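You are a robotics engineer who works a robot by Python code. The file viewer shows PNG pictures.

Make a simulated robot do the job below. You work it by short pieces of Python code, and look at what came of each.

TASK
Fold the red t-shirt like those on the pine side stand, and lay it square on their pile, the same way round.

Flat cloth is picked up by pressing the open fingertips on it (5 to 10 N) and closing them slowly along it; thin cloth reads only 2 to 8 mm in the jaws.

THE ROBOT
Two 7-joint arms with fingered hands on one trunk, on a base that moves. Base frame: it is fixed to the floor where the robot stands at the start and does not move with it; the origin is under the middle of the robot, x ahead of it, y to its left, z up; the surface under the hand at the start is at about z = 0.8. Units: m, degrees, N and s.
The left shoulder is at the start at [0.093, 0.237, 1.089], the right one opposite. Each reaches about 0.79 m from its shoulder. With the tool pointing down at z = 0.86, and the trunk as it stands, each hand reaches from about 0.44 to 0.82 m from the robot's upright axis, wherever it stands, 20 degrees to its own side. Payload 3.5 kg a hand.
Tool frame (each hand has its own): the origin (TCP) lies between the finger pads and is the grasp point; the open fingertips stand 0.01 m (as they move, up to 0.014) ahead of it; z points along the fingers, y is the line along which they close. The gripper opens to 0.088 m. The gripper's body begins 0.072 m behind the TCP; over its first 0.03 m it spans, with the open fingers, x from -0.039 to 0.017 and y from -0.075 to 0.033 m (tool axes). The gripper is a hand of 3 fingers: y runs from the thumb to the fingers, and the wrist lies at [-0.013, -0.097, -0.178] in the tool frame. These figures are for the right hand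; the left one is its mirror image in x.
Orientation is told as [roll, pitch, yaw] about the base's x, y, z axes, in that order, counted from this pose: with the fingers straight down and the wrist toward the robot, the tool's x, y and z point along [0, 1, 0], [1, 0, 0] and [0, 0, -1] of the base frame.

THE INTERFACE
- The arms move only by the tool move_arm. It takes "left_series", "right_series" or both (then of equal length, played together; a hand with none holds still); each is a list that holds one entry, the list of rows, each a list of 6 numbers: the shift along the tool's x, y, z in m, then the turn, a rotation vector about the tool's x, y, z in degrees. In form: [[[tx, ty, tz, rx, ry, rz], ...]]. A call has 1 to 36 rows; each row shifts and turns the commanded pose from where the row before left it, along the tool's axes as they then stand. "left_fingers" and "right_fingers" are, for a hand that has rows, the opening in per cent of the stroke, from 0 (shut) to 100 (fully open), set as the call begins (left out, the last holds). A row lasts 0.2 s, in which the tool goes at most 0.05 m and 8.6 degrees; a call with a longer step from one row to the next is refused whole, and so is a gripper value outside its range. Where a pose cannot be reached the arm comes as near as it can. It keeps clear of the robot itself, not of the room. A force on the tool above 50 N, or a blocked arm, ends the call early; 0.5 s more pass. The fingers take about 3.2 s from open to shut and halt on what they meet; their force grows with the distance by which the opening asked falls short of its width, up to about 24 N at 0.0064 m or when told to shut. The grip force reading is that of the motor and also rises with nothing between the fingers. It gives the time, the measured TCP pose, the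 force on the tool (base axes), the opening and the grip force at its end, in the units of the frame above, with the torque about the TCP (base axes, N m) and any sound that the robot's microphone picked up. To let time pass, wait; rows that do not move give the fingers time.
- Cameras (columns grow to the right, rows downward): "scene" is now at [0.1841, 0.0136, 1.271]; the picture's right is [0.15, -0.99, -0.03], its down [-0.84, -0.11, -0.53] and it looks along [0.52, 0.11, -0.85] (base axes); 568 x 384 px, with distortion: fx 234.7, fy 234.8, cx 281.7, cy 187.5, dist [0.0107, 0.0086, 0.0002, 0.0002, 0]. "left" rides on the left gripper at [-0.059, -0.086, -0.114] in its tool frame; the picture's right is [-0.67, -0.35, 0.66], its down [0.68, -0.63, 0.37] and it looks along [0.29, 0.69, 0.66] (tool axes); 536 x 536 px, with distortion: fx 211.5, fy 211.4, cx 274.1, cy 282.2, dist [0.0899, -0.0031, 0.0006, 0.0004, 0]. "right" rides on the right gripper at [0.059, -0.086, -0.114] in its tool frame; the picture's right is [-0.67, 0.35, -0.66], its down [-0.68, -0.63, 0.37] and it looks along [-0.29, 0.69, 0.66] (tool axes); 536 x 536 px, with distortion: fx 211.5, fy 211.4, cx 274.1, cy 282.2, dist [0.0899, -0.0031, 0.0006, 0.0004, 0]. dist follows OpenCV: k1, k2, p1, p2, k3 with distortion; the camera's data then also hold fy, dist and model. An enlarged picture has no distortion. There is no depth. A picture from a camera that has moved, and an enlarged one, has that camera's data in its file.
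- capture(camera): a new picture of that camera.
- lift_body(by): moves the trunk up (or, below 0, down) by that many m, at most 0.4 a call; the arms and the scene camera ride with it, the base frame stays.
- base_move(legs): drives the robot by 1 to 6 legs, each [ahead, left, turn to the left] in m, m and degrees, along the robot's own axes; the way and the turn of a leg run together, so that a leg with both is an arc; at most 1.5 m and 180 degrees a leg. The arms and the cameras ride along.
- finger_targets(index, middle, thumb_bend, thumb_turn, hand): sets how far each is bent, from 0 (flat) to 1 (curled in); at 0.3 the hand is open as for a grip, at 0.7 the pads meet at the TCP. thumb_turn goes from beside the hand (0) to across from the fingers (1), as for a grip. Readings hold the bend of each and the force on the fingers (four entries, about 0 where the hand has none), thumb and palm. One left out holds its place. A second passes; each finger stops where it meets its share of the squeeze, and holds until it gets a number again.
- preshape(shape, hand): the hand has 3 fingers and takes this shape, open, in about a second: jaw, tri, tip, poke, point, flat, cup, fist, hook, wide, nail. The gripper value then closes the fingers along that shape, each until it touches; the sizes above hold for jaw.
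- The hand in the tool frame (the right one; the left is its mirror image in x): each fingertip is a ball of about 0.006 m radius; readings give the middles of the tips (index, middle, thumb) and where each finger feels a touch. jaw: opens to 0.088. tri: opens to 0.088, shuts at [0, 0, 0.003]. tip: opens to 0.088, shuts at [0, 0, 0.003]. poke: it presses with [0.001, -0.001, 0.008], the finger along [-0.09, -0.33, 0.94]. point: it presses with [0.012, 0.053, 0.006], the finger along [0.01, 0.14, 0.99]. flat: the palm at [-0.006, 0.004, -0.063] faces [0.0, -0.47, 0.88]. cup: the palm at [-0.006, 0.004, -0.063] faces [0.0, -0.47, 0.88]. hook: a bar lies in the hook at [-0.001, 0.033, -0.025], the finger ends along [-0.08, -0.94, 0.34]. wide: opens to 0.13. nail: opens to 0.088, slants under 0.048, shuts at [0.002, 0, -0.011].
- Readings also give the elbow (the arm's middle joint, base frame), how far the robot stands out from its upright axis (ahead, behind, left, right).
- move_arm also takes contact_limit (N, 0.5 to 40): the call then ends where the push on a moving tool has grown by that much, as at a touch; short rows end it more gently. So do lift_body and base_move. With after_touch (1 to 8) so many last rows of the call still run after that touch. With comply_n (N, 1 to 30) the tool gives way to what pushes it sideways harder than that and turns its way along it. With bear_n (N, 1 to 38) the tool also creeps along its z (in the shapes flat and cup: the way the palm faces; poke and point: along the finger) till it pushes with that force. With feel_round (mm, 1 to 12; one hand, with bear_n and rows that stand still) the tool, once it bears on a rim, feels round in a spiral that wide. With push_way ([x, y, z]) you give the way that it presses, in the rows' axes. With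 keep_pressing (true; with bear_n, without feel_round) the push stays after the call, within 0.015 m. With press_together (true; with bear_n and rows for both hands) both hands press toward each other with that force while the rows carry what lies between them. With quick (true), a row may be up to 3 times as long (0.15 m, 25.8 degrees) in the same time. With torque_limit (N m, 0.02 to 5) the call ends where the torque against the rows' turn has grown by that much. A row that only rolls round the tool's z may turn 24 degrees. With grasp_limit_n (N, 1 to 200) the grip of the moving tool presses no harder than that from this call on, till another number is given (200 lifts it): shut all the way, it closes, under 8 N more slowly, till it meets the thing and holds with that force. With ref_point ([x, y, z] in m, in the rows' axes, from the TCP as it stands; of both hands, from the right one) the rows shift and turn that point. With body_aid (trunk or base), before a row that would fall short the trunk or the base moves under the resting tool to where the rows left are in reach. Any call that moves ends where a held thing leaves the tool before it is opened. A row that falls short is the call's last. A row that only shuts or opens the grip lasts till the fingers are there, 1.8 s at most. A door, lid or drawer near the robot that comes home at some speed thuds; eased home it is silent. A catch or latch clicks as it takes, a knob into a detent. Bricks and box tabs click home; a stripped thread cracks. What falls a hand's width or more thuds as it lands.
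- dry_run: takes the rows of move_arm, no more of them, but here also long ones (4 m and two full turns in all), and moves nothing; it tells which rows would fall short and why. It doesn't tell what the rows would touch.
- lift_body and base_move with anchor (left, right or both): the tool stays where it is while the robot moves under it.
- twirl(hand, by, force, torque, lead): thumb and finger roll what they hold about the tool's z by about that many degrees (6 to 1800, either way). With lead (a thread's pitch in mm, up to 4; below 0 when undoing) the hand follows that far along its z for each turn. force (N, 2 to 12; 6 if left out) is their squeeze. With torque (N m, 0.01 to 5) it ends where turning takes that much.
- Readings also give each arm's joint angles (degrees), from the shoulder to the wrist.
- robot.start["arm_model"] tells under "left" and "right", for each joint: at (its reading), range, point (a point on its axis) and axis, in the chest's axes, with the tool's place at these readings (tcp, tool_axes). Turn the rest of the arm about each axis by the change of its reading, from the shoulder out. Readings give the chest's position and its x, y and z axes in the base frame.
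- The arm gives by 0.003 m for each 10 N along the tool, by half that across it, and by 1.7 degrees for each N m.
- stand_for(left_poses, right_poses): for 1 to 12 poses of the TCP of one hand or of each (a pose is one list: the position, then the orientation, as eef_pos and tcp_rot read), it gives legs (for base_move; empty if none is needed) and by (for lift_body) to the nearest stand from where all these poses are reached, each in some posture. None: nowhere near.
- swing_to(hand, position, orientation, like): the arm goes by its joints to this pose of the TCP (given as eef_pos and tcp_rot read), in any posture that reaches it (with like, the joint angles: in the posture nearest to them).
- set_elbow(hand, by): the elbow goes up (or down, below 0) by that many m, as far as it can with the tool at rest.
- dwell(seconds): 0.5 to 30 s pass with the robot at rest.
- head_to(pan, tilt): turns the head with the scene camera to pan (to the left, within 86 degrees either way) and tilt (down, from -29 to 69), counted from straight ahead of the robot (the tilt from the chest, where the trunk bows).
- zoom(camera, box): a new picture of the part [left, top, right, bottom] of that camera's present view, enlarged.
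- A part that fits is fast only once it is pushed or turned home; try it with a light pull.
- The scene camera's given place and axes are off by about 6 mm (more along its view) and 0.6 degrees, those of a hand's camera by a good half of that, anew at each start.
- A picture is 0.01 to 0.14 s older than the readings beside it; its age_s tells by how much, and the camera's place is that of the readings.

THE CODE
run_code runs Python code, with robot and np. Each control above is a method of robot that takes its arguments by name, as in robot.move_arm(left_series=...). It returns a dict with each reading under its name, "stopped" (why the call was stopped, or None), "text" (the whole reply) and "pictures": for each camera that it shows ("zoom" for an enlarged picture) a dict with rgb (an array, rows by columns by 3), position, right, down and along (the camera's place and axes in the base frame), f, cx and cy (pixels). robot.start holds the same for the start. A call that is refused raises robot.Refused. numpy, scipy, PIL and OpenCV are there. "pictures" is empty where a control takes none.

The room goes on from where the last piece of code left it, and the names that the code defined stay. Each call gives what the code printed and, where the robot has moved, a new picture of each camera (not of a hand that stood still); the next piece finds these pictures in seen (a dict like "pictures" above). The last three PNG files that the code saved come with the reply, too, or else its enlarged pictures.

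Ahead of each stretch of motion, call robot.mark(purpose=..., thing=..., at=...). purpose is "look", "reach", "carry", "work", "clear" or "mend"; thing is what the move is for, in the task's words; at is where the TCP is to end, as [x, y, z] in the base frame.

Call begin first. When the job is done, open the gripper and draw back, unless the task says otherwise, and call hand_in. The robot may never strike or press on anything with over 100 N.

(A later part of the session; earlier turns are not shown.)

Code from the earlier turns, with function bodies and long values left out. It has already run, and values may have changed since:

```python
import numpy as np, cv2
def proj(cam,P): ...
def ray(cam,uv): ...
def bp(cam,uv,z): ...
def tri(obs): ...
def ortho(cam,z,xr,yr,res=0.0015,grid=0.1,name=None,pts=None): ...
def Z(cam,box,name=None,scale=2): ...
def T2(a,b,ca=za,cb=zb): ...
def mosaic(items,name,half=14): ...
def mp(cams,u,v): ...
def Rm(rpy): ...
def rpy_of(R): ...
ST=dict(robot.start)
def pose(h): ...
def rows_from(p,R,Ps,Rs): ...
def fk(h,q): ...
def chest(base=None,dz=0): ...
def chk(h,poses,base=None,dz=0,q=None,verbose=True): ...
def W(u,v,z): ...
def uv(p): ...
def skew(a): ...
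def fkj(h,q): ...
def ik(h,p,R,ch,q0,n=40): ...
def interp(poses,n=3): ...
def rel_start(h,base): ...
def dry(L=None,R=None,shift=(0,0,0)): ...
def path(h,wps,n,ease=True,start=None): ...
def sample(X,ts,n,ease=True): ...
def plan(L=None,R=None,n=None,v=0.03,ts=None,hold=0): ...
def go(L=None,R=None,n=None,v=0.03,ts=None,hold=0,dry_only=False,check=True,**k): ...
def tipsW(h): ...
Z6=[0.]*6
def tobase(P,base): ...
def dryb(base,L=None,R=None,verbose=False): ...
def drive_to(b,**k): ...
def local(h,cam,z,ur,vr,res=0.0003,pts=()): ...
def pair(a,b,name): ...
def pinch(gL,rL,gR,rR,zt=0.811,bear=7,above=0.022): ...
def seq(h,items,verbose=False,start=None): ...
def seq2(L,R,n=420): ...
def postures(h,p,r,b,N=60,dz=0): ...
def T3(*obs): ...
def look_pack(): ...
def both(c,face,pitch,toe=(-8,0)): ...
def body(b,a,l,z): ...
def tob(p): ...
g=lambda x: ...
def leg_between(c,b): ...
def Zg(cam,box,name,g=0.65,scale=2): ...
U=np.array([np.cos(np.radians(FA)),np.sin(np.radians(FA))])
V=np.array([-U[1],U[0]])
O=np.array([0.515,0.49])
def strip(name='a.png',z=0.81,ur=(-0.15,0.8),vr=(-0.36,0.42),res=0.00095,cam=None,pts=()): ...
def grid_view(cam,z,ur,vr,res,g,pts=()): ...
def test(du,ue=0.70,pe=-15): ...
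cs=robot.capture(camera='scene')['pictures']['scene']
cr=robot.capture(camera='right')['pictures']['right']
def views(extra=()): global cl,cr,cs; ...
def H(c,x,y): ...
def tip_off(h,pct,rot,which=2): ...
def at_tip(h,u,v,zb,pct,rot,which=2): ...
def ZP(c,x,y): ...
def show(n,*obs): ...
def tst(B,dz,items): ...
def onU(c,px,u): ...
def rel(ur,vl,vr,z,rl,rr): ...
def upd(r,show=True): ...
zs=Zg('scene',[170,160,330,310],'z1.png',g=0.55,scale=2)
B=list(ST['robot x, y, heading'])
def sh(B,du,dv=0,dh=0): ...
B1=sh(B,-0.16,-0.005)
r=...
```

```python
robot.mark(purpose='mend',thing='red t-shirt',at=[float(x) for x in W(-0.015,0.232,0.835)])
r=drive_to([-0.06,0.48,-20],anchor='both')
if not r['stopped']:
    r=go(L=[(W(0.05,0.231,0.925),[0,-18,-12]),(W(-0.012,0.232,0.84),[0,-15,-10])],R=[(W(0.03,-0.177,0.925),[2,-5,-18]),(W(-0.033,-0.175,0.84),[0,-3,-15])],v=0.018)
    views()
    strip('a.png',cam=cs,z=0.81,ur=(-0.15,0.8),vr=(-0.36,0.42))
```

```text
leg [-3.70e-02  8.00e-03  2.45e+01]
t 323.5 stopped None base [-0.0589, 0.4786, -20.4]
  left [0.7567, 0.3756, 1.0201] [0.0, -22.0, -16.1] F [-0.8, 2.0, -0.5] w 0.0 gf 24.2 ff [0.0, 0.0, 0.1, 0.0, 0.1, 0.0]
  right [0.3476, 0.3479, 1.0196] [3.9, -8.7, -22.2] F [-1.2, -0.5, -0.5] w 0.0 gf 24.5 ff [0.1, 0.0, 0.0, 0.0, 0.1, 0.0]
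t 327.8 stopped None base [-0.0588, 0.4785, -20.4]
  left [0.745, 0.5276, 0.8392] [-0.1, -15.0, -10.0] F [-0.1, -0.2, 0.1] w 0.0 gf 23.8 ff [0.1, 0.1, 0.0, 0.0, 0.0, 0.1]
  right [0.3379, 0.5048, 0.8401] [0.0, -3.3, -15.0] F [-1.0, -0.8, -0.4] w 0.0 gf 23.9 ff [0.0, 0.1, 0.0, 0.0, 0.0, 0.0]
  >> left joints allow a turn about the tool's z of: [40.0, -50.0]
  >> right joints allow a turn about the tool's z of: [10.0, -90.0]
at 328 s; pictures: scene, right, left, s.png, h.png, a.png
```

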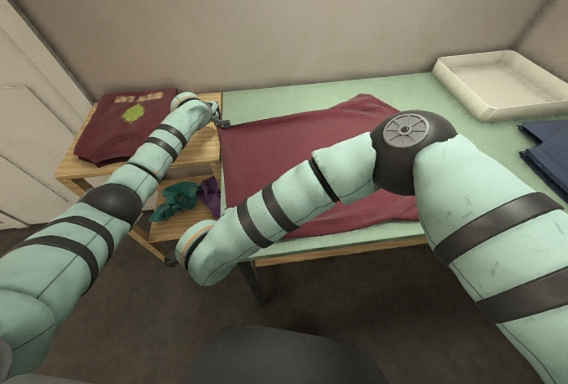

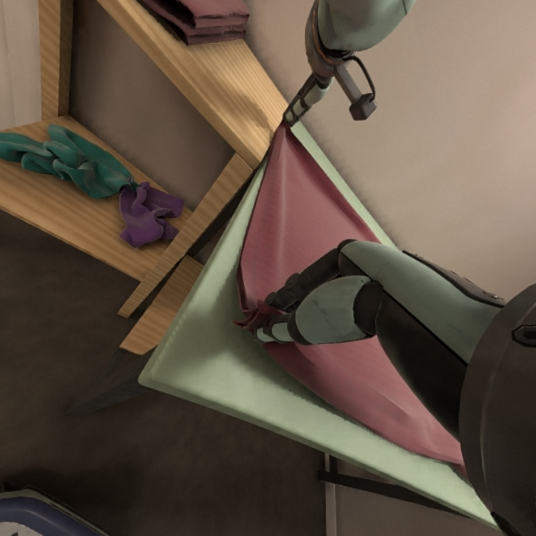

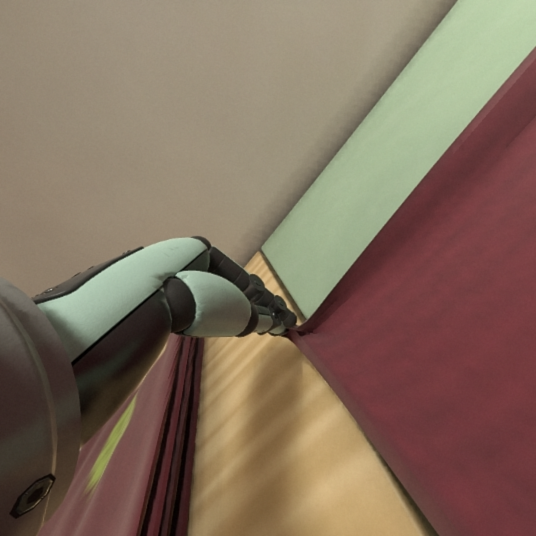

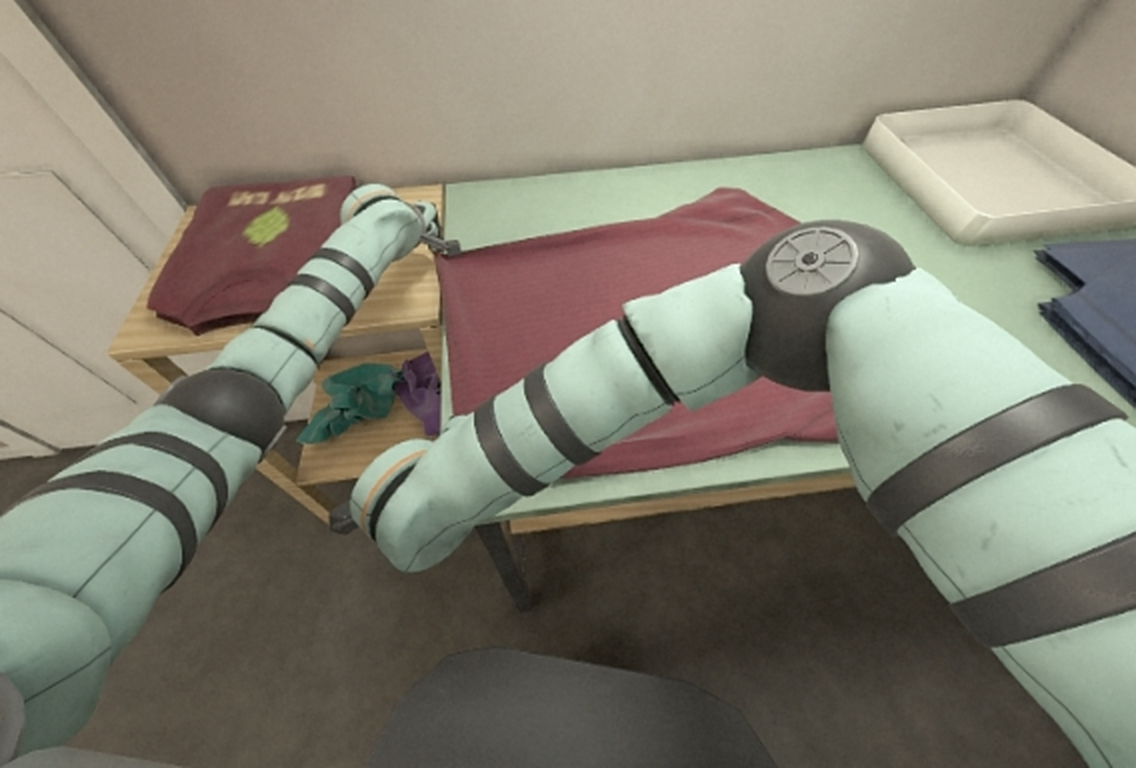

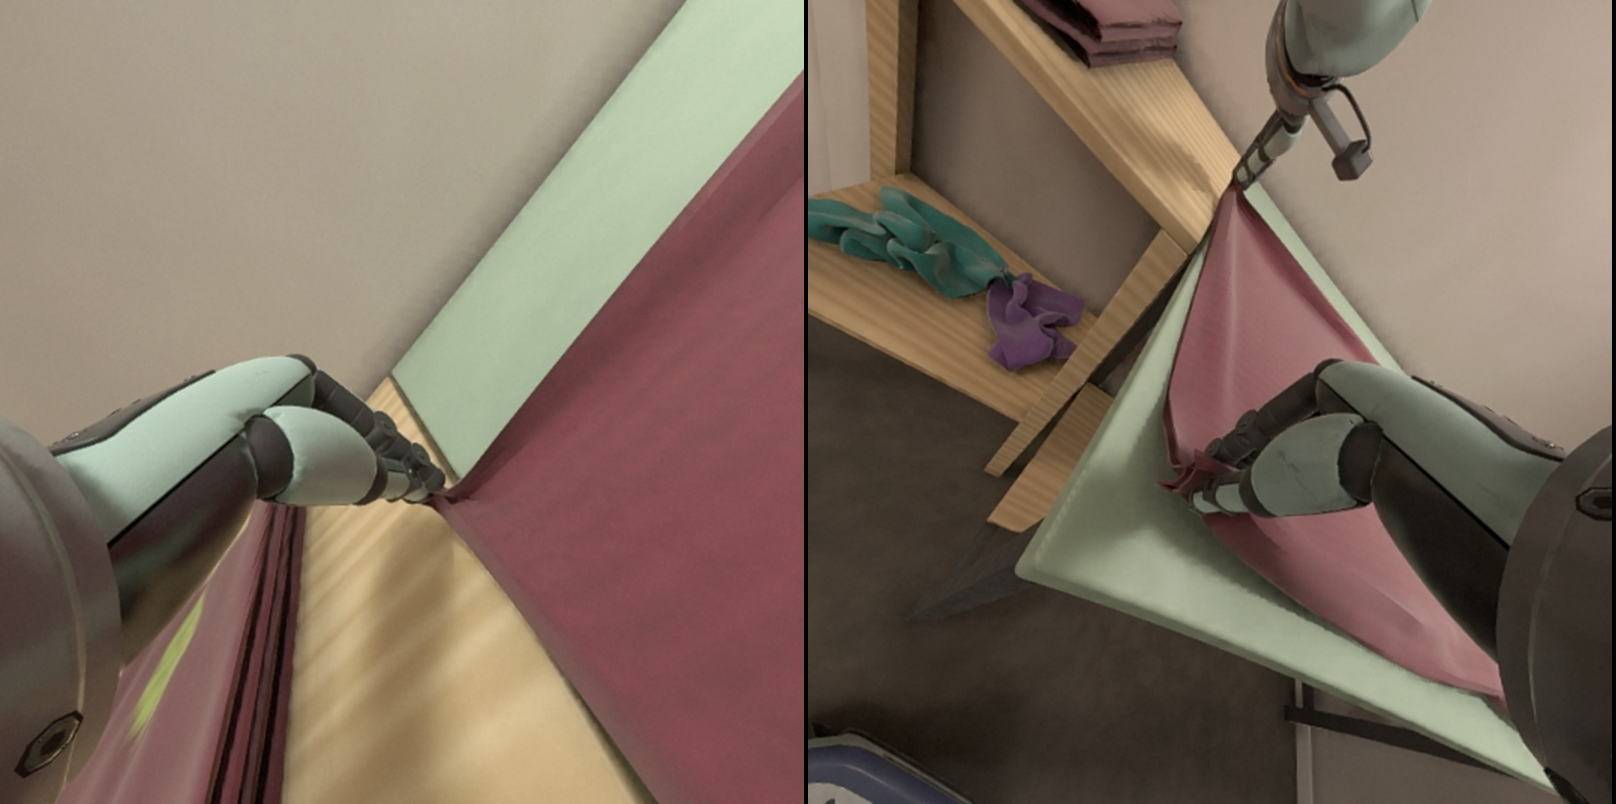

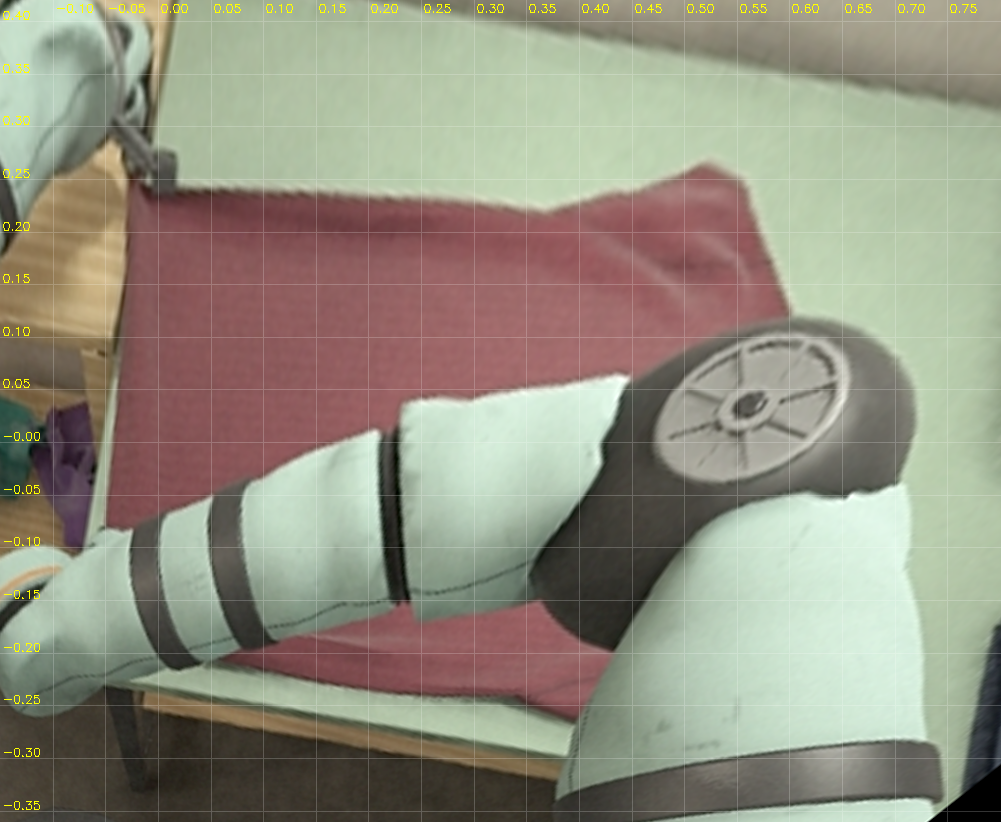

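```python
robot.mark(purpose='clear',thing='hem of the red t-shirt',at=[float(x) for x in W(-0.03,-0.178,0.89)])
r=go(R=[(W(-0.034,-0.178,0.824),[0,-2,-15])],v=0.012)
r=upd(robot.move_arm(right_series=[[Z6]],right_fingers=52))
r=go(R=[(W(-0.034,-0.178,0.885),[0,-3,-15])],v=0.02)
za=Zg('right',[130,270,330,470],'z1.png',g=0.55,scale=2);crh=robot.capture(camera='right')['pictures']['right']
robot.mark(purpose='reach',thing='far shoulder of the red t-shirt',at=[float(x) for x in W(0.51,0.2,0.89)])
r=go(R=[(W(0.12,-0.14,0.93),[0,-5,-12]),(W(0.40,-0.03,0.95),[0,-8,-10])],v=0.04)
views()
strip('a.png',cam=cs,z=0.81,ur=(-0.15,0.8),vr=(-0.36,0.42))
```

```text
t 328.6 stopped None base [-0.0588, 0.4785, -20.4]
  left [0.745, 0.5274, 0.8393] [-0.1, -15.0, -10.0] F [-0.2, -0.1, 0.1] w 0.0 gf 24.1 ff [0.0, 0.0, 0.0, 0.0, 0.0, 0.0]
  right [0.3345, 0.5046, 0.8231] [-0.2, -1.8, -15.0] F [-0.4, 0.3, 0.0] w 0.0 gf 24.2 ff [0.0, 0.0, 0.1, 0.0, 0.0, 0.0]
  >> right joints allow a turn about the tool's z of: [10.0, -90.0]
t 329.8 stopped None base [-0.0588, 0.4785, -20.4]
  left [0.745, 0.5274, 0.8393] [-0.1, -15.0, -10.0] F [-0.2, -0.2, 0.2] w 0.0 gf 23.9 ff [0.0, 0.1, 0.0, 0.1, 0.0, 0.0]
  right [0.3344, 0.5048, 0.8234] [-0.1, -1.8, -15.0] F [-0.6, 0.5, 0.1] w 0.0455 gf 0.1 ff [0.0, 0.1, 0.0, 0.0, 0.0, 0.1]
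  >> right joints allow a turn about the tool's z of: [10.0, -90.0]
t 331.0 stopped None base [-0.0588, 0.4785, -20.4]
  left [0.7449, 0.5275, 0.8393] [-0.1, -15.0, -10.0] F [0.0, -0.2, 0.0] w 0.0 gf 22.9 ff [0.0, 0.1, 0.1, 0.0, 0.0, 0.1]
  right [0.3342, 0.5053, 0.8858] [0.0, -2.8, -15.0] F [-0.5, 0.1, 0.3] w 0.0455 gf 0.1 ff [0.1, 0.0, 0.1, 0.0, 0.0, 0.0]
  >> right joints allow a turn about the tool's z of: [10.0, -80.0]
t 335.0 stopped None base [-0.0588, 0.4785, -20.4]
  left [0.7448, 0.5267, 0.8396] [-0.1, -15.0, -10.0] F [-0.1, -0.7, -0.9] w 0.0 gf 24.7 ff [0.0, 0.0, 0.0, 0.1, 0.0, 0.1]
  right [0.5269, 0.0895, 0.9493] [0.1, -8.2, -9.8] F [-0.1, 0.7, -0.1] w 0.0455 gf 0.1 ff [0.0, 0.1, 0.0, 0.1, 0.0, 0.0]
  >> right joints allow a turn about the tool's z of: [90.0, -10.0]
at 335 s; pictures: scene, right, s.png, h.png, a.png
```

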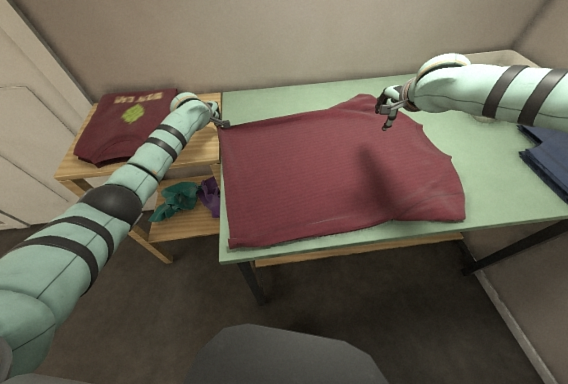

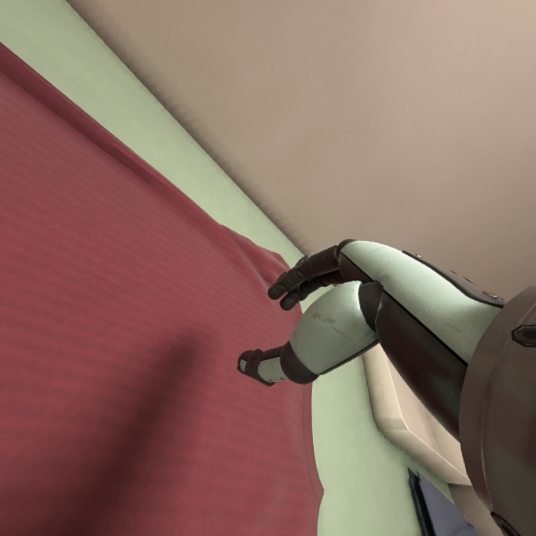

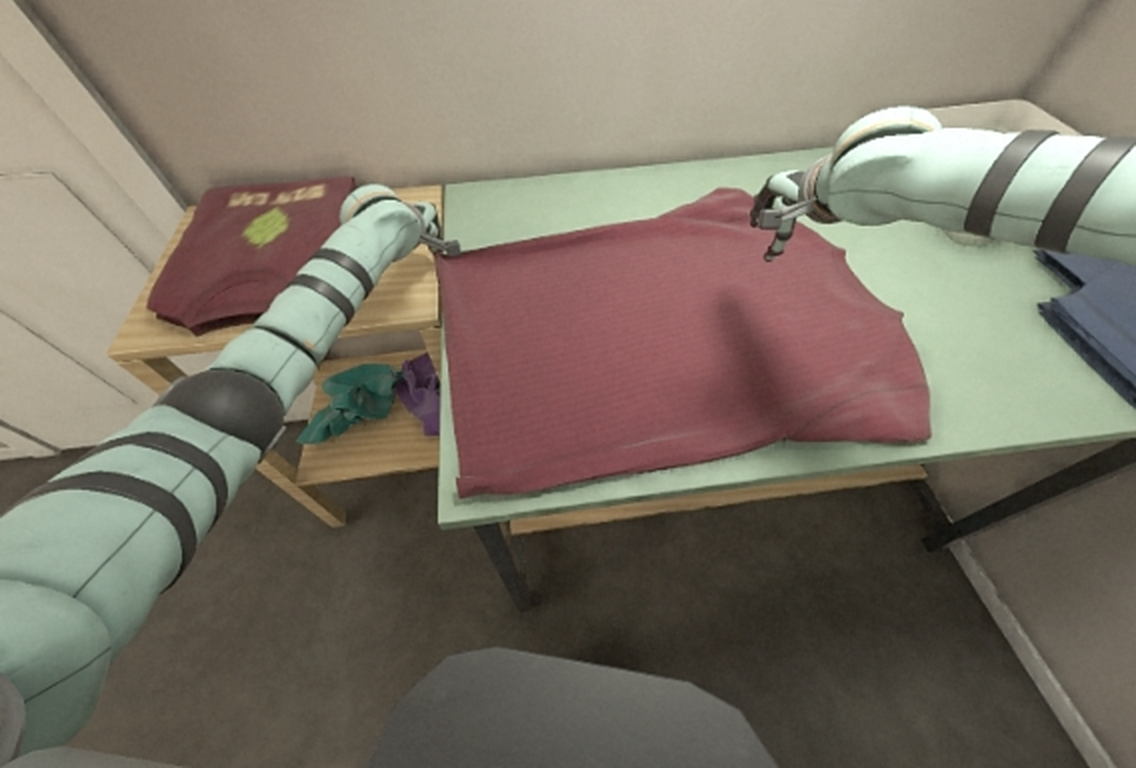

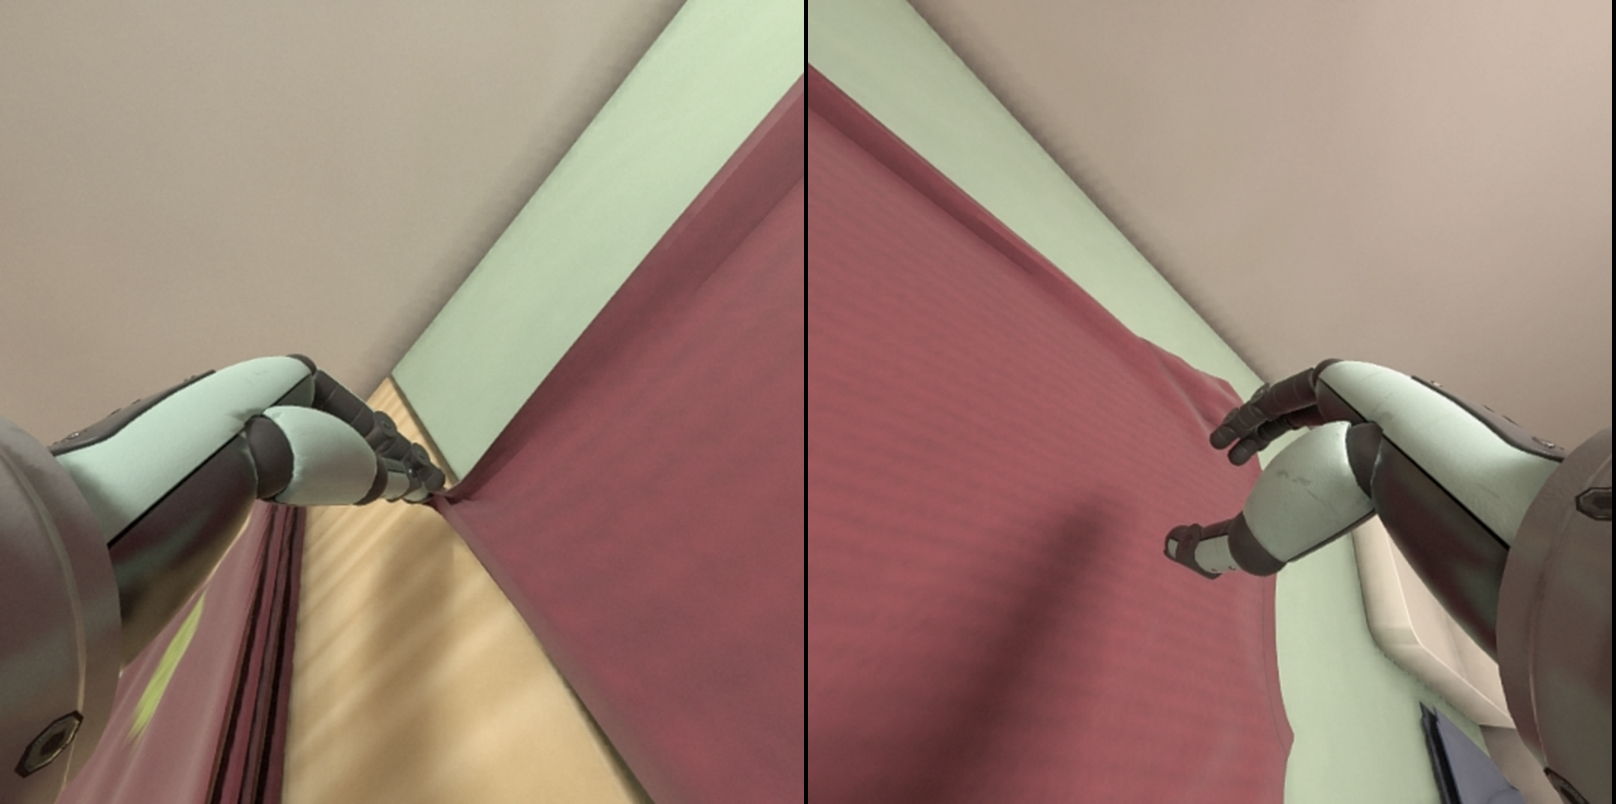

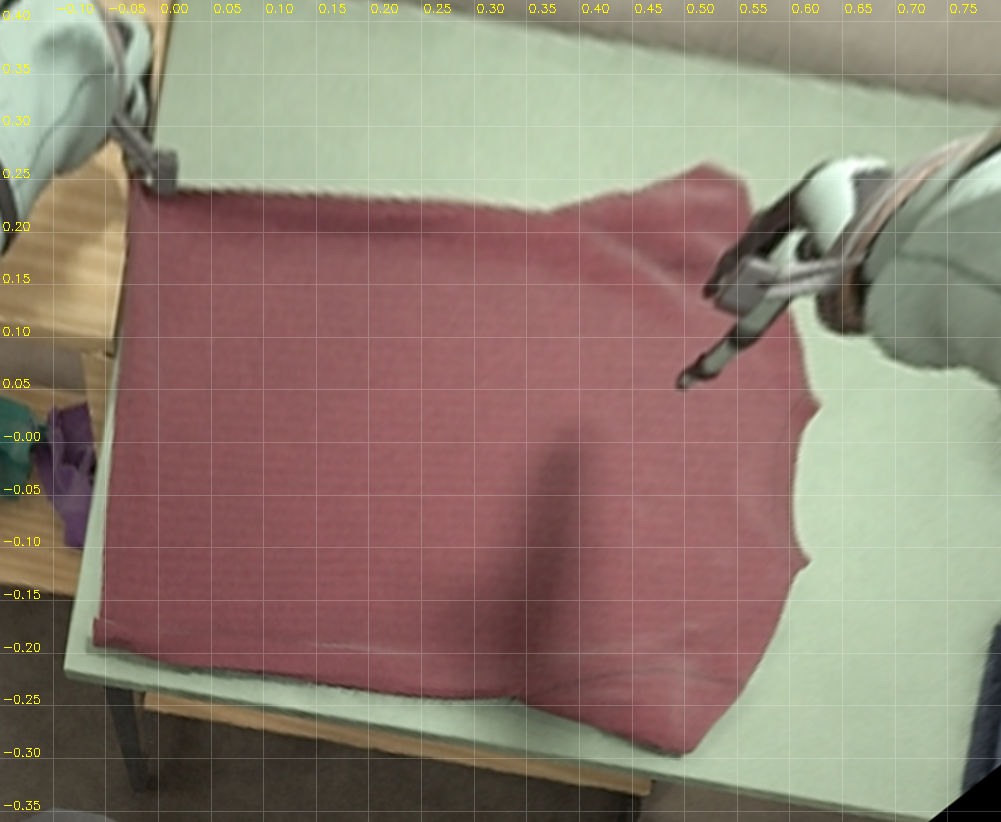

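```python
O_old,U_old,V_old=O.copy(),U.copy(),V.copy()
O=W(-0.043,-0.005,0)[:2];FA=-87.0;U=np.array([np.cos(np.radians(FA)),np.sin(np.radians(FA))]);V=np.array([-U[1],U[0]])
print(O,U,V,uv(pose('left')[0]))
strip('a.png',cam=cs,z=0.81,ur=(-0.1,0.8),vr=(-0.33,0.40))
print('neck by hand cam',uv(bp(cr,((1293-808)/1.5,737/1.5),0.807)))
gS=W(0.55,0.275,0.818);print(gS)
for pit in (-8,-20):
    r=robot.stand_for(left_poses=[list(pose('left')[0])+ST['left_tcp_rot'],list(W(0.02,0.03,0.84))+[0,0,0]],right_poses=[list(gS)+[0,pit,3],list(W(0.55,-0.01,0.84))+[0,0,3]])
    print(r['text'][:300])
for B2 in ([0.0,0.22,0],[0.0,0.15,5],[0.0,0.15,10]):
  for pit in (-8,-20):
    print(B2,pit,seq2([(B2,pose('left')[0],ST['left_tcp_rot']),(B2,pose('left')[0],ST['left_tcp_rot']),(B2,W(0.02,0.03,0.84),[0,0,0])],[(B2,gS+[0,0,.06],[0,pit,3]),(B2,gS,[0,pit,3]),(B2,W(0.55,-0.01,0.84),[0,0,3])],n=260))
```

```text
[0.50553267 0.5322418 ] [ 0.05233596 -0.99862953] [0.99862953 0.05233596] [0.018 0.239]
neck by hand cam [ 0.691 -0.066]
[ 0.80894056 -0.00261206  0.818     ]
legs: [[0.15, -0.075, 0.0], [0.0, 0.0, 30.0]]
by: -0.2
legs: [[0.15, -0.075, 0.0], [0.0, 0.0, 15.0]]
by: -0.2
[0.0, 0.22, 0] -8 right hand would fall short: row 1, 2 (row 1: the arm is stretched; short by 0.038 m and 2.0 degrees; another posture of the arm reaches the last pose; with body_aid the robot looks for a place from which the rows are in reach)
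[0.0, 0.22, 0] -20 right hand would fall short: row 1, 2 (row 1: the arm is stretched; short by 0.01 m and 1.0 degrees; another posture of the arm reaches the last pose; with body_aid the robot looks for a place from which the rows are in reach)
[0.0, 0.15, 5] -8 left hand would fall short: row 1, 2 (row 1: the arm is stretched; short by 0.008 m and 5.0 degrees; another posture of the arm reaches the last pose; with body_aid the robot looks for a place from which the rows are in reach)
    right hand would fall short: row 1, 2 (row 1: the arm is stretched; short by 0.018 m and 2.0 degrees; another posture of the arm reaches the last pose; with body_aid the robot looks for a place from which the rows are in reach)
[0.0, 0.15, 5] -20 left hand would fall short: row 1, 2 (row 1: the arm is stretched; short by 0.008 m and 5.0 degrees; another posture of the arm reaches the last pose; with body_aid the robot looks for a place from which the rows are in reach)
    right hand would fall short: row 2 (row 2: the arm is stretched; short by 0.023 m and 0.0 degrees; another posture of the arm reaches the last pose; with body_aid the robot looks for a place from which the rows are in reach)
[0.0, 0.15, 10] -8 left hand would fall short: row 1, 2 (row 1: the arm is stretched; short by 0.039 m and 12.0 degrees; another posture of the arm reaches the last pose; with body_aid the robot looks for a place from which the rows are in reach)
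    right hand would fall short: row 2 (row 2: the arm is stretched; short by 0.033 m and 0.0 degrees; another posture of the arm reaches the last pose; with body_aid the robot looks for a place from which the rows are in reach)
[0.0, 0.15, 10] -20 left hand would fall short: row 1, 2 (row 1: the arm is stretched; short by 0.039 m and 12.0 degrees; another posture of the arm reaches the last pose; with body_aid the robot looks for a place from which the rows are in reach)
at 335 s; pictures: scene, a.png
```

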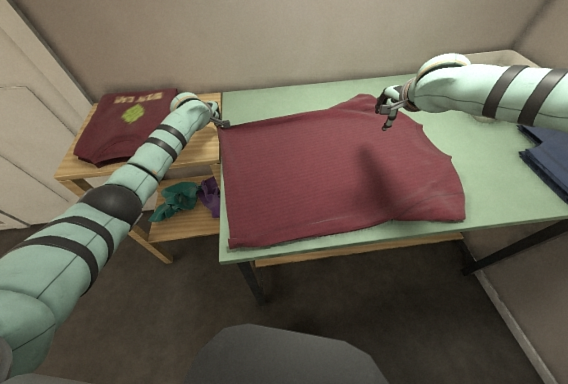

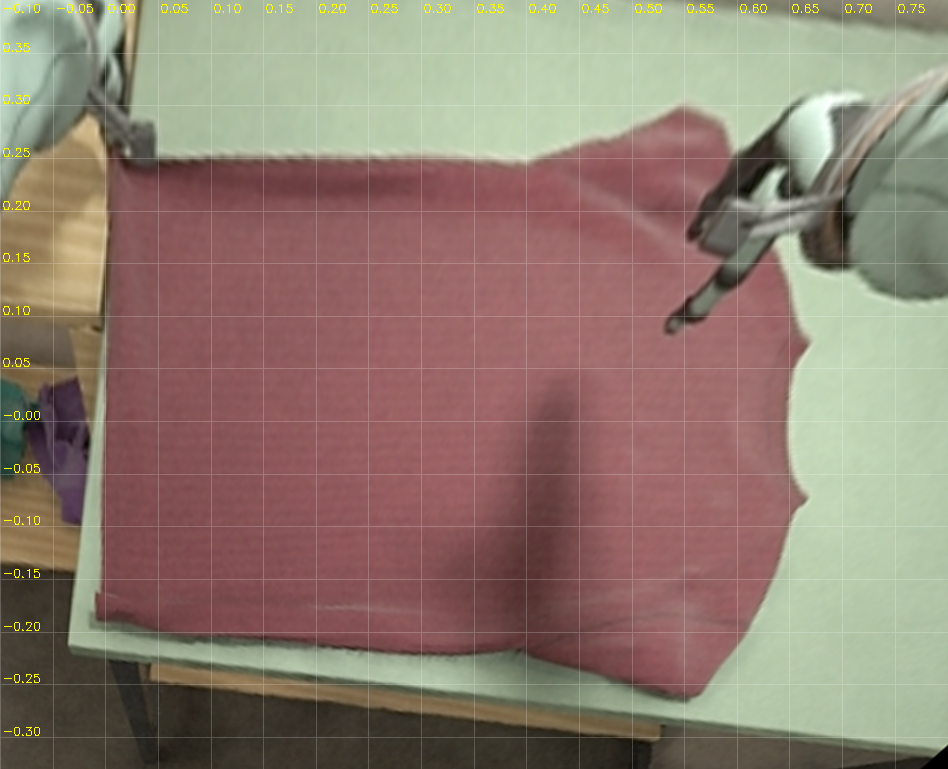

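```python
print(ST['chest position'],ST['trunk travel left (down, up)'])
robot.mark(purpose='reach',thing='far shoulder of the red t-shirt',at=[float(x) for x in gS])
r=upd(robot.lift_body(by=-0.05,anchor='left'))
print(ST['chest position'],ST['chest axes'],ST['trunk travel left (down, up)'])
for B2 in ([0.0,0.25,0],[0.0,0.20,0],[0.005,0.22,4],[-0.01,0.22,4]):
  for pit,yw in ((-8,3),(-18,3),(-12,-10)):
    print(B2,pit,yw,seq2([(B2,pose('left')[0],ST['left_tcp_rot']),(B2,pose('left')[0],ST['left_tcp_rot']),(B2,W(0.02,0.03,0.84),[0,0,0])],[(B2,gS+[0,0,.06],[0,pit,yw]),(B2,gS,[0,pit,yw]),(B2,W(0.55,-0.01,0.84),[0,0,yw])],n=160))
```

```text
[-0.041, 0.4739, 1.1447] [-0.222, 0.233]
t 336.5 stopped None base [-0.0588, 0.4785, -20.4]
  left [0.7441, 0.5271, 0.8411] [-0.1, -15.1, -10.0] F [0.9, -0.3, -0.6] w 0.0 gf 23.6 ff [0.0, 0.0, 0.0, 0.0, 0.0, 0.0]
  right [0.5263, 0.0897, 0.9007] [0.1, -8.0, -9.8] F [0.0, 0.7, -0.1] w 0.0455 gf 0.0 ff [0.0, 0.0, 0.0, 0.0, 0.0, 0.0]
[-0.0226, 0.4671, 1.0912] [[0.9161, -0.3392, -0.2136], [0.3472, 0.9378, -0.0001], [0.2003, -0.0741, 0.9769]] [-0.172, 0.283]
[0.0, 0.25, 0] -8 3 right hand would fall short: row 1, 2 (row 1: the arm is stretched; short by 0.006 m and 0.0 degrees; another posture of the arm reaches the last pose; with bod
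[0.0, 0.25, 0] -18 3 every row is in reach
[0.0, 0.25, 0] -12 -10 right hand would fall short: row 2 (row 2: the arm is stretched; short by 0.009 m and 0.0 degrees; another posture of the arm reaches the last pose; with body_a
[0.0, 0.2, 0] -8 3 right hand would fall short: row 1, 2 (row 1: the arm is stretched; short by 0.005 m and 0.0 degrees; another posture of the arm reaches the last pose; with bod
[0.0, 0.2, 0] -18 3 every row is in reach
[0.0, 0.2, 0] -12 -10 right hand would fall short: row 2 (row 2: the arm is stretched; short by 0.02 m and 0.0 degrees; another posture of the arm reaches the last pose; with body_ai
[0.005, 0.22, 4] -8 3 every row is in reach
[0.005, 0.22, 4] -18 3 every row is in reach
[0.005, 0.22, 4] -12 -10 every row is in reach
[-0.01, 0.22, 4] -8 3 right hand would fall short: row 2 (row 2: the arm is stretched; short by 0.039 m and 0.0 degrees; another posture of the arm reaches the last pose; with body_a
[-0.01, 0.22, 4] -18 3 every row is in reach
[-0.01, 0.22, 4] -12 -10 every row is in reach
at 337 s; pictures: scene, right
```

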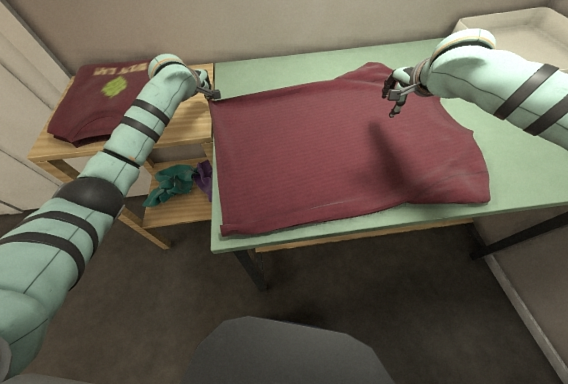

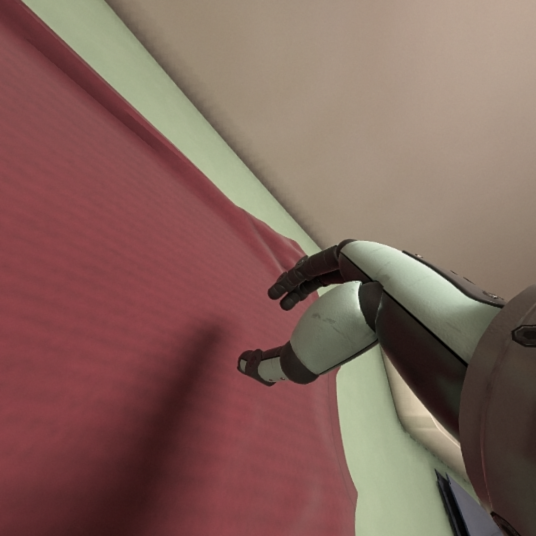

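```python
r=drive_to([0.002,0.22,4],anchor='left')
if not r['stopped']:
    r=go(R=[(W(0.548,0.255,0.885),[0,-10,3])],v=0.025,right_fingers=45)
    views()
    za=Zg('right',[150,230,350,430],'z1.png',g=0.55,scale=2)
    pair(grid_view(cr,0.812,(0.35,0.75),(0.02,0.40),0.0006,.05),grid_view(cs,0.812,(0.35,0.75),(0.02,0.40),0.0006,.05),'a.png')
```

```text
leg [ 0.098 -0.249 24.4  ]
t 342.3 stopped None base [0.002, 0.2263, 3.8]
  left [0.7445, 0.5288, 0.8394] [0.1, -15.0, -10.0] F [-1.0, -0.6, -0.2] w 0.0 gf 24.3 ff [0.0, 0.0, 0.0, 0.1, 0.0, 0.0]
  right [0.6963, 0.1085, 0.899] [0.1, -7.9, 14.5] F [-0.2, 0.1, 0.4] w 0.0455 gf 0.0 ff [0.1, 0.1, 0.0, 0.0, 0.1, 0.1]
t 344.1 stopped None base [0.002, 0.2265, 3.8]
  left [0.7443, 0.529, 0.8396] [0.1, -15.1, -10.0] F [-0.9, -0.6, -0.5] w 0.0 gf 24.0 ff [0.1, 0.1, 0.0, 0.1, 0.0, 0.0]
  right [0.7888, -0.0018, 0.8849] [0.3, -9.8, 3.1] F [-0.8, -0.8, -1.0] w 0.0398 gf 0.1 ff [0.0, 0.0, 0.1, 0.0, 0.0, 0.0]
  >> right joints allow a turn about the tool's z of: [60.0, -40.0]
at 344 s; pictures: scene, right, h.png, z1.png, a.png
```

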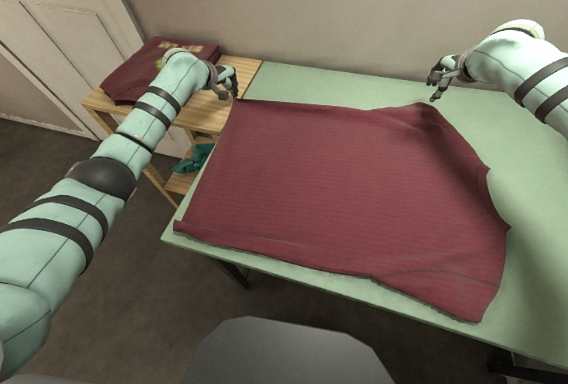

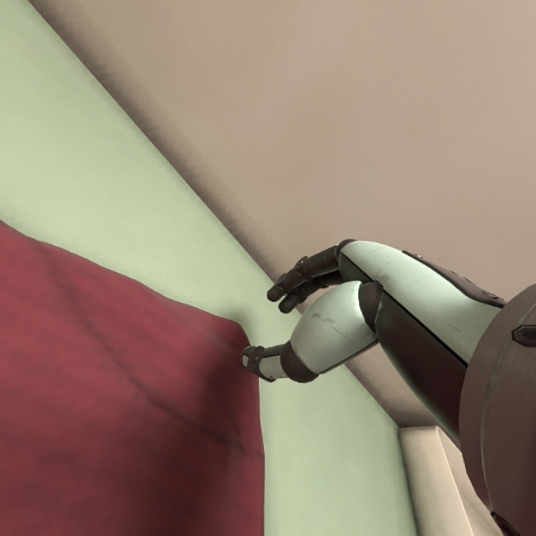

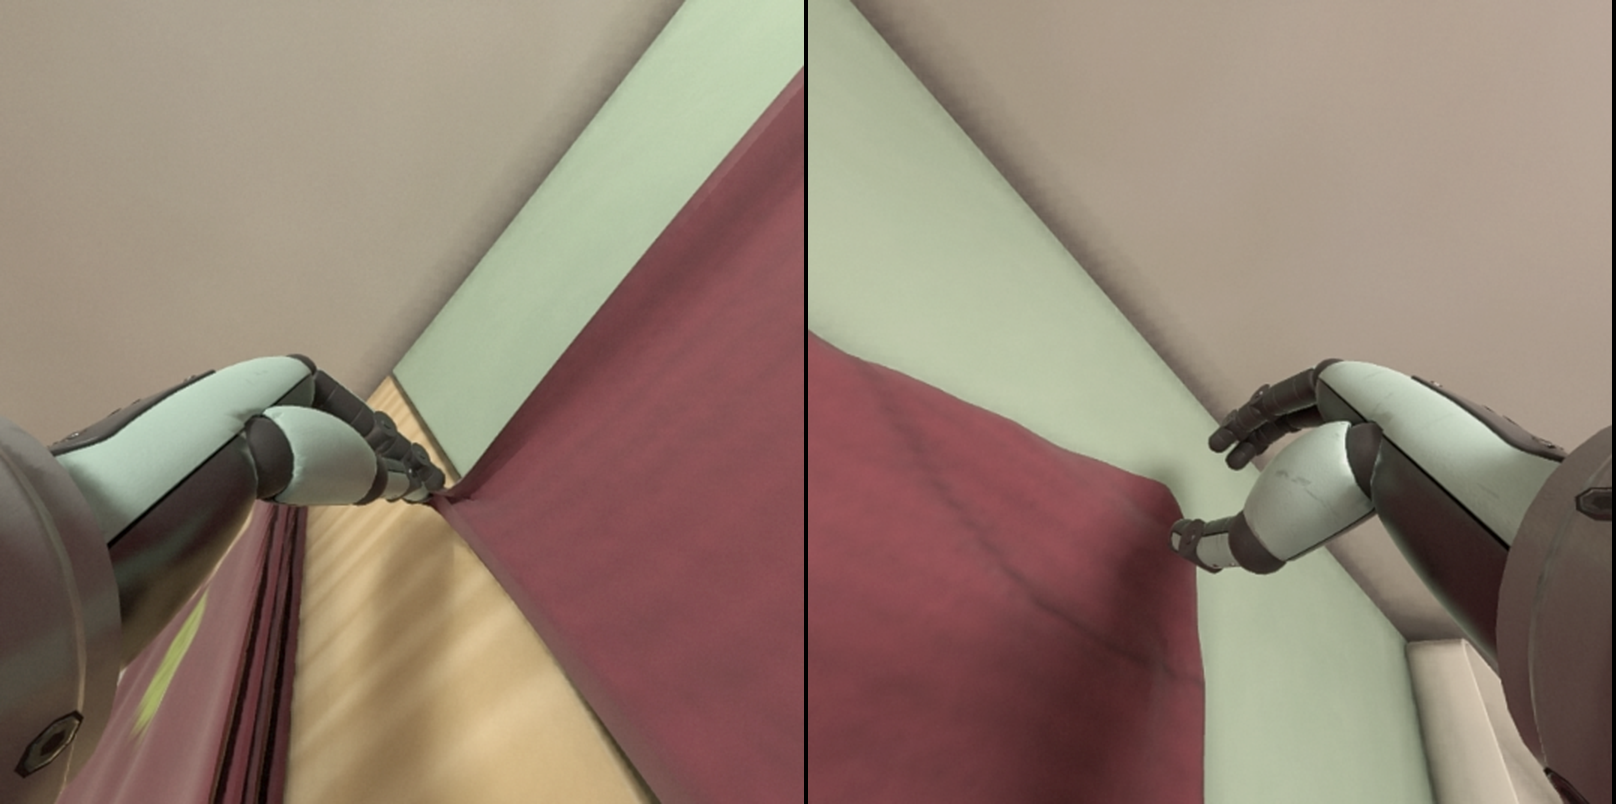

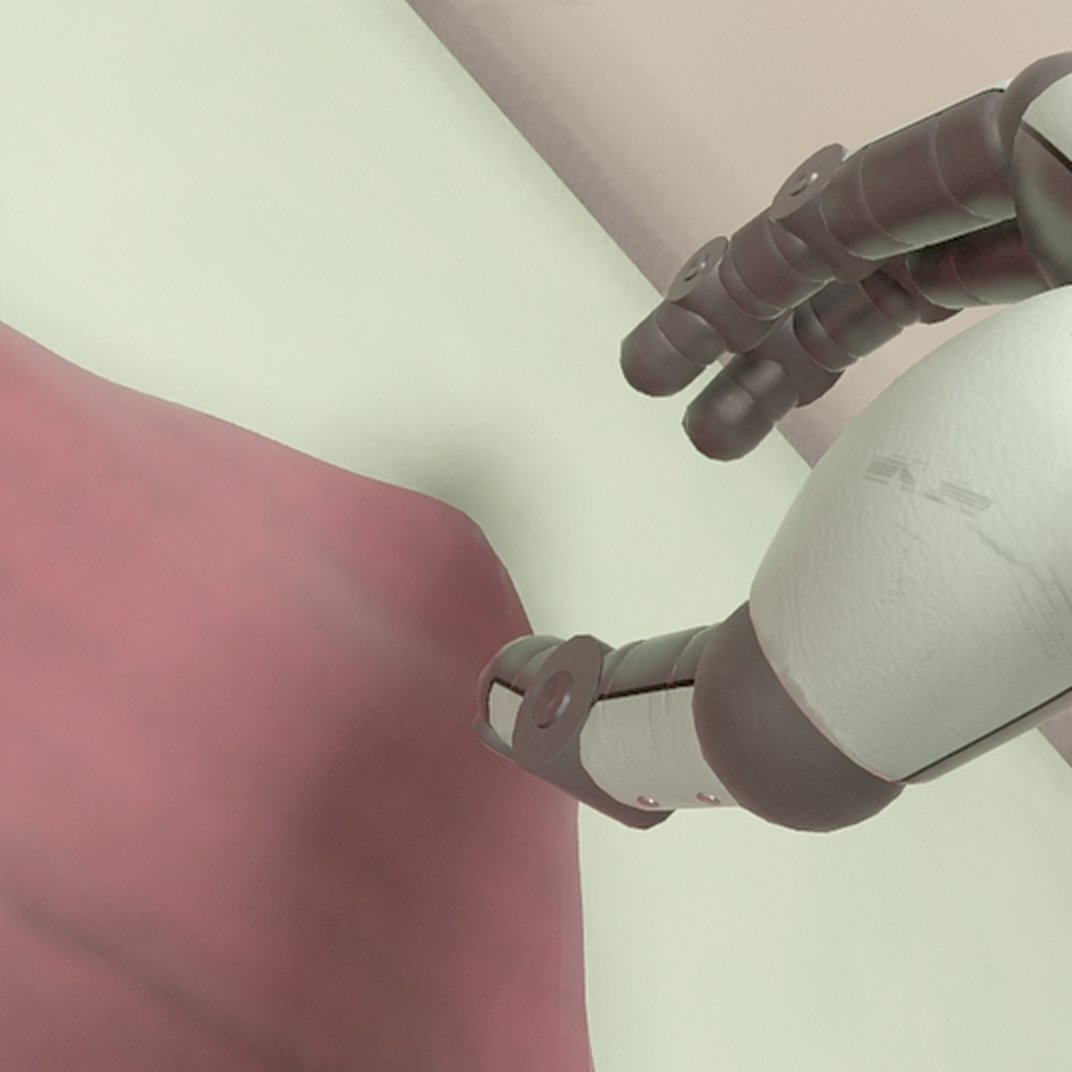

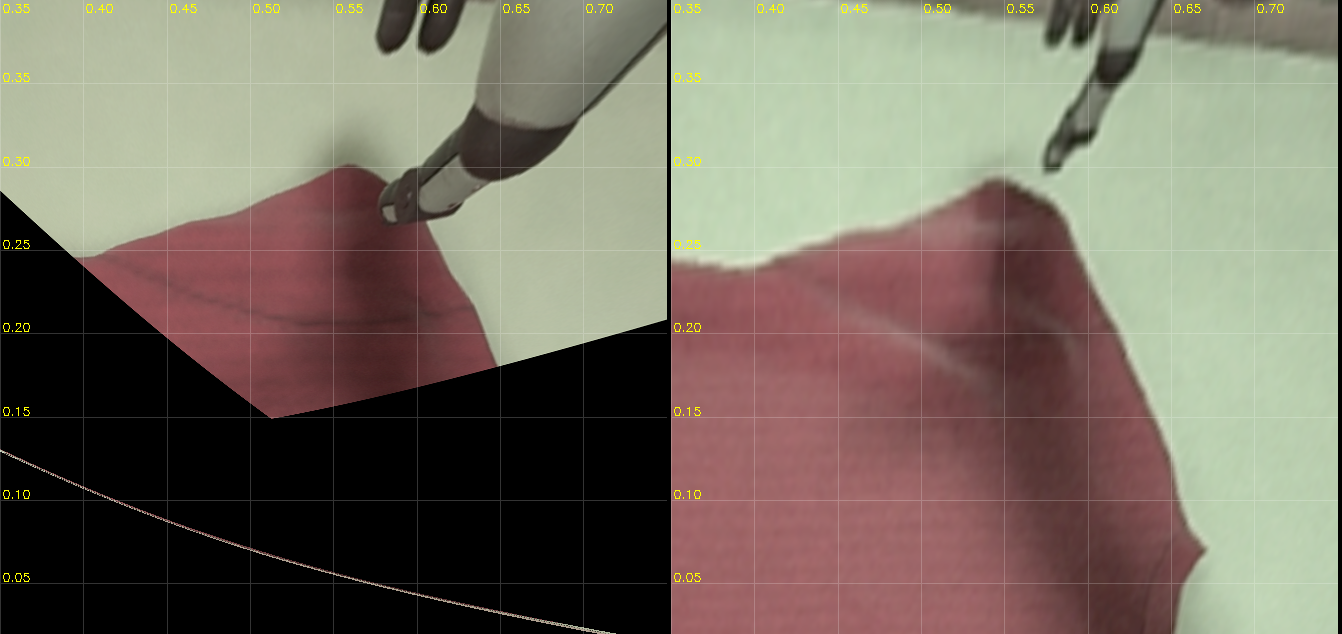

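```python
g=W(0.549,0.282,0.816);rr=[0,-8,3]
robot.mark(purpose='reach',thing='far sleeve of the red t-shirt',at=[float(x) for x in g])
r=go(R=[(g+[0,0,0.03],rr),(g,rr)],v=0.014)
if r:
    print([(uv(t).tolist(),round(float(t[2])-0.006,4)) for t in tipsW('right')])
    r=upd(robot.move_arm(right_series=[[Z6]],right_fingers=0))
    if ST['right_grip_force']>15:
        robot.mark(purpose='work',thing='far side of the red t-shirt',at=[float(x) for x in W(0.55,-0.01,0.84)])
        r=go(L=[(W(0.018,0.228,0.865),[0,-12,-8]),(W(0.018,0.19,0.895),[0,-9,-5])],R=[(W(0.55,0.27,0.865),rr),(W(0.552,0.215,0.925),[0,-6,3])],v=0.016)
    views()
```

```text
t 347.3 stopped None base [0.002, 0.2264, 3.8]
  left [0.7439, 0.5295, 0.8401] [0.1, -15.1, -10.0] F [-0.9, -0.6, -0.3] w 0.0 gf 24.1 ff [0.0, 0.0, 0.0, 0.0, 0.0, 0.0]
  right [0.817, -0.001, 0.8178] [-0.6, -8.1, 3.1] F [-1.0, 0.2, 3.6] w 0.0386 gf 0.0 ff [0.0, 0.1, 0.1, 0.0, 0.1, 0.0]
  >> right joints allow a turn about the tool's z of: [10.0, 0.0]
[([0.544, 0.309], 0.8122), ([0.557, 0.31], 0.8128), ([0.548, 0.259], 0.8055)]
t 349.5 stopped None base [0.002, 0.2265, 3.8]
  left [0.7439, 0.5294, 0.8398] [0.1, -15.1, -10.0] F [-1.0, -0.4, -0.3] w 0.0 gf 23.7 ff [0.0, 0.0, 0.1, 0.0, 0.1, 0.1]
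  right [0.8171, -0.001, 0.817] [-0.6, -8.1, 3.1] F [-1.9, 0.2, 3.6] w 0.0 gf 24.2 ff [0.0, 0.0, 0.0, 0.0, 0.1, 0.1]
  >> right joints allow a turn about the tool's z of: [10.0, 0.0]
t 352.0 stopped None base [0.002, 0.2264, 3.8]
  left [0.6962, 0.5235, 0.8951] [0.0, -9.1, -5.0] F [-0.1, 0.0, 0.5] w 0.0 gf 24.1 ff [0.1, 0.1, 0.0, 0.0, 0.1, 0.1]
  right [0.7481, -0.0091, 0.9242] [0.1, -6.4, 2.8] F [-0.7, -1.9, -0.8] w 0.0 gf 23.6 ff [0.1, 0.1, 0.0, 0.0, 0.0, 0.1]
  >> left joints allow a turn about the tool's z of: [60.0, -100.0]
  >> right joints allow a turn about the tool's z of: [80.0, -60.0]
at 352 s; pictures: scene, right, left, s.png, h.png
```

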